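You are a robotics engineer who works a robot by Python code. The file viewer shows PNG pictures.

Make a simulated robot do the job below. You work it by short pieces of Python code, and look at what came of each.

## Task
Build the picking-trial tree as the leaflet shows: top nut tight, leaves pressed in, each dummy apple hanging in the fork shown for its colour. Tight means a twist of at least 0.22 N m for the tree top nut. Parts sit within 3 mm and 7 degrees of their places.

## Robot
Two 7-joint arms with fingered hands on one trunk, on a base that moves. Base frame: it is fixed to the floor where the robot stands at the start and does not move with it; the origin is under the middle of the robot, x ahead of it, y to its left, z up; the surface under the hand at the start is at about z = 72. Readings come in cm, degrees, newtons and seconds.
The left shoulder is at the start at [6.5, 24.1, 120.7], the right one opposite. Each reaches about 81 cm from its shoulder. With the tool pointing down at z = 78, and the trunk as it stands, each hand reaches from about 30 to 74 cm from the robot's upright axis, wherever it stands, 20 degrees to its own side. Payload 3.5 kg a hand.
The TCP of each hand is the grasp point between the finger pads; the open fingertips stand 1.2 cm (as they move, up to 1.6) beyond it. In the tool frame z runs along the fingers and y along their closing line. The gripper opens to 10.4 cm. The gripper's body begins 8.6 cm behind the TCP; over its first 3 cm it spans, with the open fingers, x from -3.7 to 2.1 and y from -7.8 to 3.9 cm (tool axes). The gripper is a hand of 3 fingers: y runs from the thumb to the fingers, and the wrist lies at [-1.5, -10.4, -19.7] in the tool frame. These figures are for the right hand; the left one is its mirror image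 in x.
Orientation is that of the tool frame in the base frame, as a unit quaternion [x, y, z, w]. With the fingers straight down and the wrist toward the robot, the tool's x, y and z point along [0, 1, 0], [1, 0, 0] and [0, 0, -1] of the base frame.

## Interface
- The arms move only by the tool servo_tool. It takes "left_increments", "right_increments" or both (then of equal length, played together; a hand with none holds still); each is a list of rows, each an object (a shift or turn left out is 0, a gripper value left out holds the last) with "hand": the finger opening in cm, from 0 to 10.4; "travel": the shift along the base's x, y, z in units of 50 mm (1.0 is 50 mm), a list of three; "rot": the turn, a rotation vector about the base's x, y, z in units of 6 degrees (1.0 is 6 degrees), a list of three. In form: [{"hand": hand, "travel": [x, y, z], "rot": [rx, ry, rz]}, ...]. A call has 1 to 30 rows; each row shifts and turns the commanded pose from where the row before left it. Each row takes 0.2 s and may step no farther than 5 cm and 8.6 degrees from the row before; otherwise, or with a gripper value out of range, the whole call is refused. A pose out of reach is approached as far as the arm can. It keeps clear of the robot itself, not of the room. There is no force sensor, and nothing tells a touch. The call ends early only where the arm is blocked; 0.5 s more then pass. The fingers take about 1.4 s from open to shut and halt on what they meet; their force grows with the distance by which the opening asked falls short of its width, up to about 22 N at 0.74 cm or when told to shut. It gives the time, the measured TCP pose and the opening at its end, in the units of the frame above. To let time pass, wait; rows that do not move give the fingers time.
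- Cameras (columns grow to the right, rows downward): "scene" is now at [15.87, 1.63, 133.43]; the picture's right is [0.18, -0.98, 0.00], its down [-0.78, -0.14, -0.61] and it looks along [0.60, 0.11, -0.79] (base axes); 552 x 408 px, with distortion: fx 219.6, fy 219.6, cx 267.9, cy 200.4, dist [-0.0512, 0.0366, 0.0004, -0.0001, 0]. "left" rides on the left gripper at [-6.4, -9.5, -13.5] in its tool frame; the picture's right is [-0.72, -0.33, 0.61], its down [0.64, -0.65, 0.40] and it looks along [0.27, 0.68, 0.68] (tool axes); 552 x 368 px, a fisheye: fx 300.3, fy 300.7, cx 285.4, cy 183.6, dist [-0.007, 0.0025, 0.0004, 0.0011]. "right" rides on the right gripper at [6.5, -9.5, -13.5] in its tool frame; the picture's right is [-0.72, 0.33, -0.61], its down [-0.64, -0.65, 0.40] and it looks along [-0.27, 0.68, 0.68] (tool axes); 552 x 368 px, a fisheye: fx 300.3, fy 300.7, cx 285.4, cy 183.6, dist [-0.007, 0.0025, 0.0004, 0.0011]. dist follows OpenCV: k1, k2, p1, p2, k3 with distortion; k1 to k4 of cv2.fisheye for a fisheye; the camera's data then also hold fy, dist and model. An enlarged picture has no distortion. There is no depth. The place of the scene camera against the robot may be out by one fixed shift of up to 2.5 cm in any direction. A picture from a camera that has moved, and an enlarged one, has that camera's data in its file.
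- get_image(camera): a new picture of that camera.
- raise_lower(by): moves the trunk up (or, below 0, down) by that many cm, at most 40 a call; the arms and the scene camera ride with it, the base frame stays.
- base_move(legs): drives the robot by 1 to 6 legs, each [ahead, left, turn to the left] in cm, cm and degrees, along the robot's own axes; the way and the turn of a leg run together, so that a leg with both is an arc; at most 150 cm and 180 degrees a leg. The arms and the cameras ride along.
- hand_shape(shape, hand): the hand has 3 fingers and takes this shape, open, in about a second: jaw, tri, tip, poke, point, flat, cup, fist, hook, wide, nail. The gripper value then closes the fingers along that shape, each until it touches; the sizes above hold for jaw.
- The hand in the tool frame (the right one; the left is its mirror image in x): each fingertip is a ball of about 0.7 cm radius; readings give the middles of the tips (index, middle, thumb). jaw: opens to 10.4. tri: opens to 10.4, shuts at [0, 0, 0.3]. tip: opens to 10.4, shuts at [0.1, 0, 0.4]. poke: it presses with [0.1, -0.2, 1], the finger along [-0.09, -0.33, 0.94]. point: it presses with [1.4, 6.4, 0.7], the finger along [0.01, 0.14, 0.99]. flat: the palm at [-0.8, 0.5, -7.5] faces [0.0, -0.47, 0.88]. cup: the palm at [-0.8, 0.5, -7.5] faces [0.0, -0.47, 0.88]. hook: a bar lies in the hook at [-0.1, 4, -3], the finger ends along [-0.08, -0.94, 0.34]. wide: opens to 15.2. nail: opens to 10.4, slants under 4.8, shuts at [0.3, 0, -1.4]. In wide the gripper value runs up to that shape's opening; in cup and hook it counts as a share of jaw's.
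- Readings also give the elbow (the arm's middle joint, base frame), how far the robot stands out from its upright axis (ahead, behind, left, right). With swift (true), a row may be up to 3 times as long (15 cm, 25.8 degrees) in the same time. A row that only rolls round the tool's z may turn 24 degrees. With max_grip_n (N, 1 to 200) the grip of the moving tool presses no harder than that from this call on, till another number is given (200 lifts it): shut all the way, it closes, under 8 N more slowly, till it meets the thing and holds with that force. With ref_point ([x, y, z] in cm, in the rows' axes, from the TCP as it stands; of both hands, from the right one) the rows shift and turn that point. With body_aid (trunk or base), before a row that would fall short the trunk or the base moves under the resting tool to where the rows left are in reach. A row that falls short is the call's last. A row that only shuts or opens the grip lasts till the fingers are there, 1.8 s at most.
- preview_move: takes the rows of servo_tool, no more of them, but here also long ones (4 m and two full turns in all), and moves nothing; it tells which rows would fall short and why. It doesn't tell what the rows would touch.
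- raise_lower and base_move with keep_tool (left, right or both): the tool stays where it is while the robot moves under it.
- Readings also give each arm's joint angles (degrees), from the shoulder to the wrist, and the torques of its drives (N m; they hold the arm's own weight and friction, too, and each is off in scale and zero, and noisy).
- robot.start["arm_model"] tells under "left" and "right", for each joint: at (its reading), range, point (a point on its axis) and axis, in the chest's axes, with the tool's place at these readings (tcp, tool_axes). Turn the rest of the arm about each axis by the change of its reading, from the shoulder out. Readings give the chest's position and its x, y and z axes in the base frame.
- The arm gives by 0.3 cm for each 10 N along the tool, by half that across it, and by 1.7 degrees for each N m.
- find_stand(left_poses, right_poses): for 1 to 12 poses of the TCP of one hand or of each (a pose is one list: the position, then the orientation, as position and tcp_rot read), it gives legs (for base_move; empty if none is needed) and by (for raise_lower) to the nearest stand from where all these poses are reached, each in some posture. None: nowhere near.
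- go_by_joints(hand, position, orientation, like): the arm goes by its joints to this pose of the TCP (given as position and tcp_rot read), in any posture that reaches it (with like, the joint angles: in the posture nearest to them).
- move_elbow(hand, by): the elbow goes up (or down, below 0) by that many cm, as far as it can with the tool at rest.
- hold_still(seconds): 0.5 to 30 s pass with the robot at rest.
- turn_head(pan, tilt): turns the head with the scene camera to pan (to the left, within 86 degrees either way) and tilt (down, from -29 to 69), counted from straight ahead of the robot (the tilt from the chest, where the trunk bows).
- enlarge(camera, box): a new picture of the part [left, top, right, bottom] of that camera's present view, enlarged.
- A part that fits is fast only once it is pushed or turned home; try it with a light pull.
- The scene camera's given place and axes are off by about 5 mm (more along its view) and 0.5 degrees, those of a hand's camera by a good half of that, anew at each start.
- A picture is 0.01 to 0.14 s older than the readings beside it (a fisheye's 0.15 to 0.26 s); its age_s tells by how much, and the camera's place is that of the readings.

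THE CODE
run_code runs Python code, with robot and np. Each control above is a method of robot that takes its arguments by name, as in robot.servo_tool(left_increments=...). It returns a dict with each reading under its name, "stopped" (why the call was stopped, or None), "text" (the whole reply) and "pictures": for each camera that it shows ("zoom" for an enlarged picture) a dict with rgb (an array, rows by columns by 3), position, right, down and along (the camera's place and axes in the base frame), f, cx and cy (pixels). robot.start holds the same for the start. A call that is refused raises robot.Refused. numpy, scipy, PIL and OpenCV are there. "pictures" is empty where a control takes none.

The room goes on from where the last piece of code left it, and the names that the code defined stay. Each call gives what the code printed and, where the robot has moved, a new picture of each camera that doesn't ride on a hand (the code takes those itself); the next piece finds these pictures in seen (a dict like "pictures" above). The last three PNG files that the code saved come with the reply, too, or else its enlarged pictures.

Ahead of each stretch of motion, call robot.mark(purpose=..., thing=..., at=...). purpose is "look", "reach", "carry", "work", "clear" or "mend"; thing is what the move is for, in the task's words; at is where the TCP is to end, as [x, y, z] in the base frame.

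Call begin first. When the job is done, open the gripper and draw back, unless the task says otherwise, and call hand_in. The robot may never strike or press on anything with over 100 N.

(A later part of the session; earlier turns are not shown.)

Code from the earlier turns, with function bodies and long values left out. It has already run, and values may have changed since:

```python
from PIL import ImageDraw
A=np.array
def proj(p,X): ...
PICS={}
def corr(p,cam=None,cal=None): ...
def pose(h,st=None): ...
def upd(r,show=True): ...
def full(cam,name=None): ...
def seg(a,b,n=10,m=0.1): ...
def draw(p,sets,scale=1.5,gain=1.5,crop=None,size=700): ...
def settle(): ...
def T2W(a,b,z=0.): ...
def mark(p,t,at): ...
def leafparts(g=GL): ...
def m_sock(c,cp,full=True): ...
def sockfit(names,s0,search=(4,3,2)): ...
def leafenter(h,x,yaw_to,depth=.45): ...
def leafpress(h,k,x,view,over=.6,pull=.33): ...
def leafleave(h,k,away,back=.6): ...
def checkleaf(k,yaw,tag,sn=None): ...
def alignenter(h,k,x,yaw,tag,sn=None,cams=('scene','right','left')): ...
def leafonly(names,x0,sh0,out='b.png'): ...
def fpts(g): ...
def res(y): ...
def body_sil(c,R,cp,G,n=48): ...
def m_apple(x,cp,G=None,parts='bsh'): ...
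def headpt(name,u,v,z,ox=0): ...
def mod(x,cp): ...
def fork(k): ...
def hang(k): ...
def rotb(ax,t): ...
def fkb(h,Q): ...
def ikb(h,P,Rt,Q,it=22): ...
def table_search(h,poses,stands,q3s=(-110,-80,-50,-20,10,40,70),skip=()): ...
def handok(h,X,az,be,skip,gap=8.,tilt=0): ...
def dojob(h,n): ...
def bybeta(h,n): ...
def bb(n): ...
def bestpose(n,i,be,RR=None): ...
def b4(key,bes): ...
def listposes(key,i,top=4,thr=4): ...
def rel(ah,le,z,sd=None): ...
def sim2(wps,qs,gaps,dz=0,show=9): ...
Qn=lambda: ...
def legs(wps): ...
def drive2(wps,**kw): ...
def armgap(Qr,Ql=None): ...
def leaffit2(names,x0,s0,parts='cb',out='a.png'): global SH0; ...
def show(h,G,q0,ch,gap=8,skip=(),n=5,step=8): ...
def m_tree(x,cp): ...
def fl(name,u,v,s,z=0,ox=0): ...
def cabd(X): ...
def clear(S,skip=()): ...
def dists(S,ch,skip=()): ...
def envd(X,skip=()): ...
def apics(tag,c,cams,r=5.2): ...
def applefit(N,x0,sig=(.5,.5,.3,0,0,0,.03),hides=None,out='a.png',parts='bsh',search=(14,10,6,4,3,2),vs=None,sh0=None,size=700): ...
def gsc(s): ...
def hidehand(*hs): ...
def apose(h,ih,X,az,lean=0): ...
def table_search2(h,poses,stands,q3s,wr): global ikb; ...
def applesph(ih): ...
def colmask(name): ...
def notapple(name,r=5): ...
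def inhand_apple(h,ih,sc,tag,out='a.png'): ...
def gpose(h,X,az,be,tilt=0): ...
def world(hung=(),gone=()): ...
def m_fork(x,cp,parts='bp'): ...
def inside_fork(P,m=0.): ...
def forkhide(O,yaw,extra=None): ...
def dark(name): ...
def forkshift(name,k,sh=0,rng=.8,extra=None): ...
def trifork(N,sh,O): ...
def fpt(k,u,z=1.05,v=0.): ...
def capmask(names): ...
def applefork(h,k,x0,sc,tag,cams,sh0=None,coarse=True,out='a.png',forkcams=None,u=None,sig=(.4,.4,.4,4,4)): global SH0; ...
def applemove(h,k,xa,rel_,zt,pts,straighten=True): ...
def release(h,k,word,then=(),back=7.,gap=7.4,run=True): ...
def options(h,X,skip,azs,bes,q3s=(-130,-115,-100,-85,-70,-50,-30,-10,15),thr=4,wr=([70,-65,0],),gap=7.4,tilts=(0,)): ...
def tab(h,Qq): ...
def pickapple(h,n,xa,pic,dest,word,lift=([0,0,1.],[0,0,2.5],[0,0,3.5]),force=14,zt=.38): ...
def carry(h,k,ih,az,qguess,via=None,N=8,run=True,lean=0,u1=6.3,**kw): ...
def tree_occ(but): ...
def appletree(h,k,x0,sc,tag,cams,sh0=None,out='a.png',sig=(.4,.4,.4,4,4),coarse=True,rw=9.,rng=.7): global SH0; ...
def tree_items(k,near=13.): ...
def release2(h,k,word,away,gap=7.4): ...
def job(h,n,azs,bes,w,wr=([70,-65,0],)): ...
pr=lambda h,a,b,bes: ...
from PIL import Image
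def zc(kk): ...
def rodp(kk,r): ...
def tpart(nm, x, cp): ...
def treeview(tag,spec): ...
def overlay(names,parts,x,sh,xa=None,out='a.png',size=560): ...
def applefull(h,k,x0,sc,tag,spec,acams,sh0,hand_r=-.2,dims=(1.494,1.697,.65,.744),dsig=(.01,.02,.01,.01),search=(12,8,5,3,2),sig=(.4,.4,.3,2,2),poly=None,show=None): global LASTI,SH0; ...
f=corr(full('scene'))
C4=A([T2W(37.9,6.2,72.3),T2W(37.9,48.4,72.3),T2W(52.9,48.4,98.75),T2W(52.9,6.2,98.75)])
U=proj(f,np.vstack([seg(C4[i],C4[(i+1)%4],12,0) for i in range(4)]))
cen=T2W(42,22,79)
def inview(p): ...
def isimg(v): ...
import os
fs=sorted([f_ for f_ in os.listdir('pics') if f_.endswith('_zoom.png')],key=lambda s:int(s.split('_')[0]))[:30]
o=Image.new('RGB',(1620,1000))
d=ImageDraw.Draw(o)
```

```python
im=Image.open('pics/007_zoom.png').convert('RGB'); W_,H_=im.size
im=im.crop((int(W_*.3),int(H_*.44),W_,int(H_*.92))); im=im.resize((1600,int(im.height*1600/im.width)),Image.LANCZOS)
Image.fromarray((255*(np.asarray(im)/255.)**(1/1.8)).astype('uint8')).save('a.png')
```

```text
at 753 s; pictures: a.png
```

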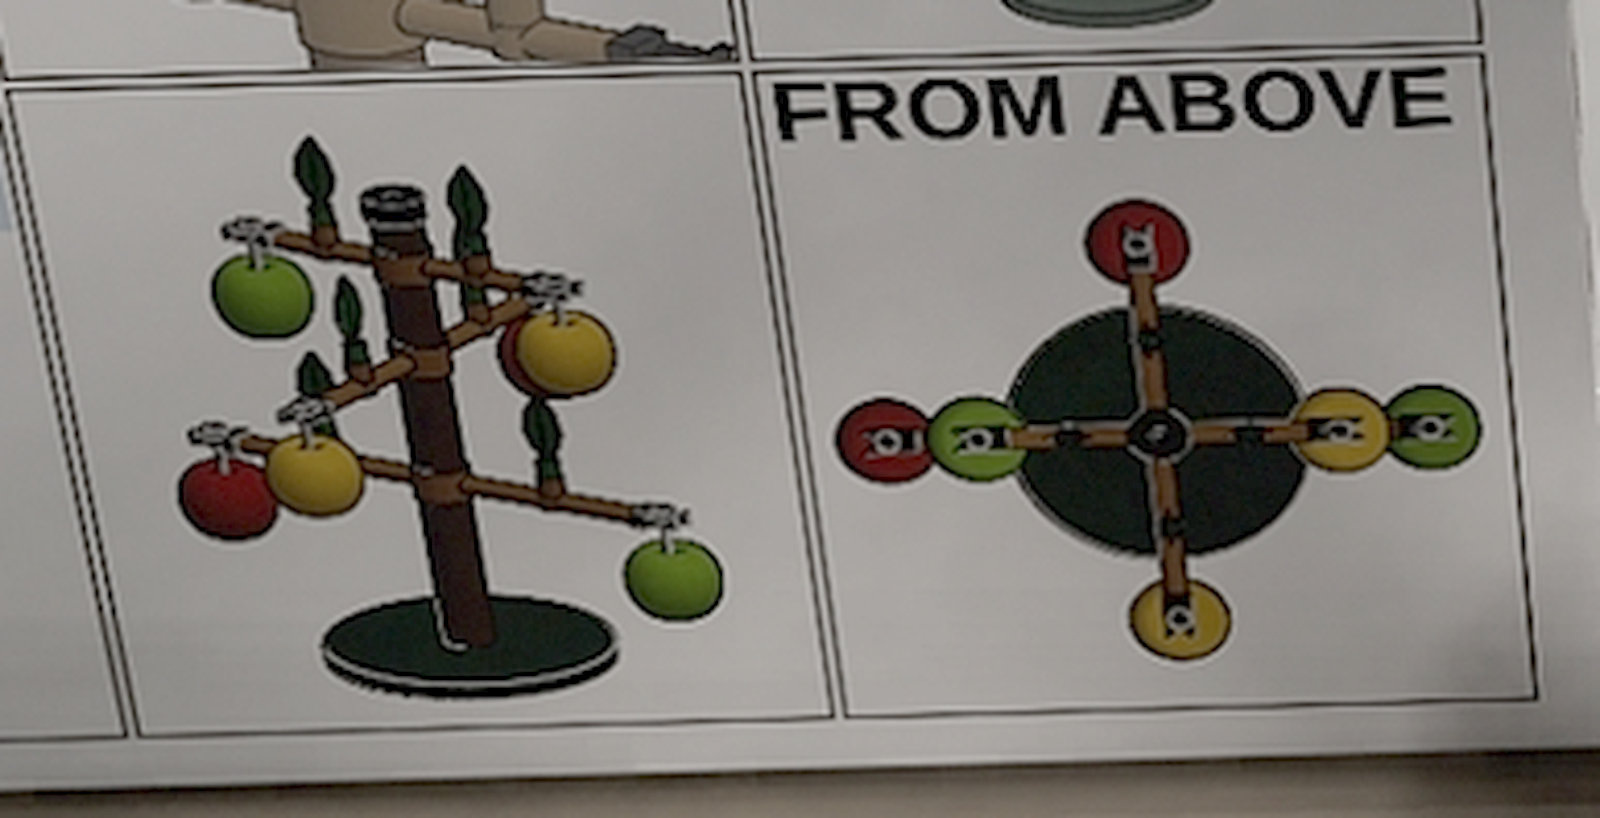

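Request:
hand_in()

```text
Handed in.
```

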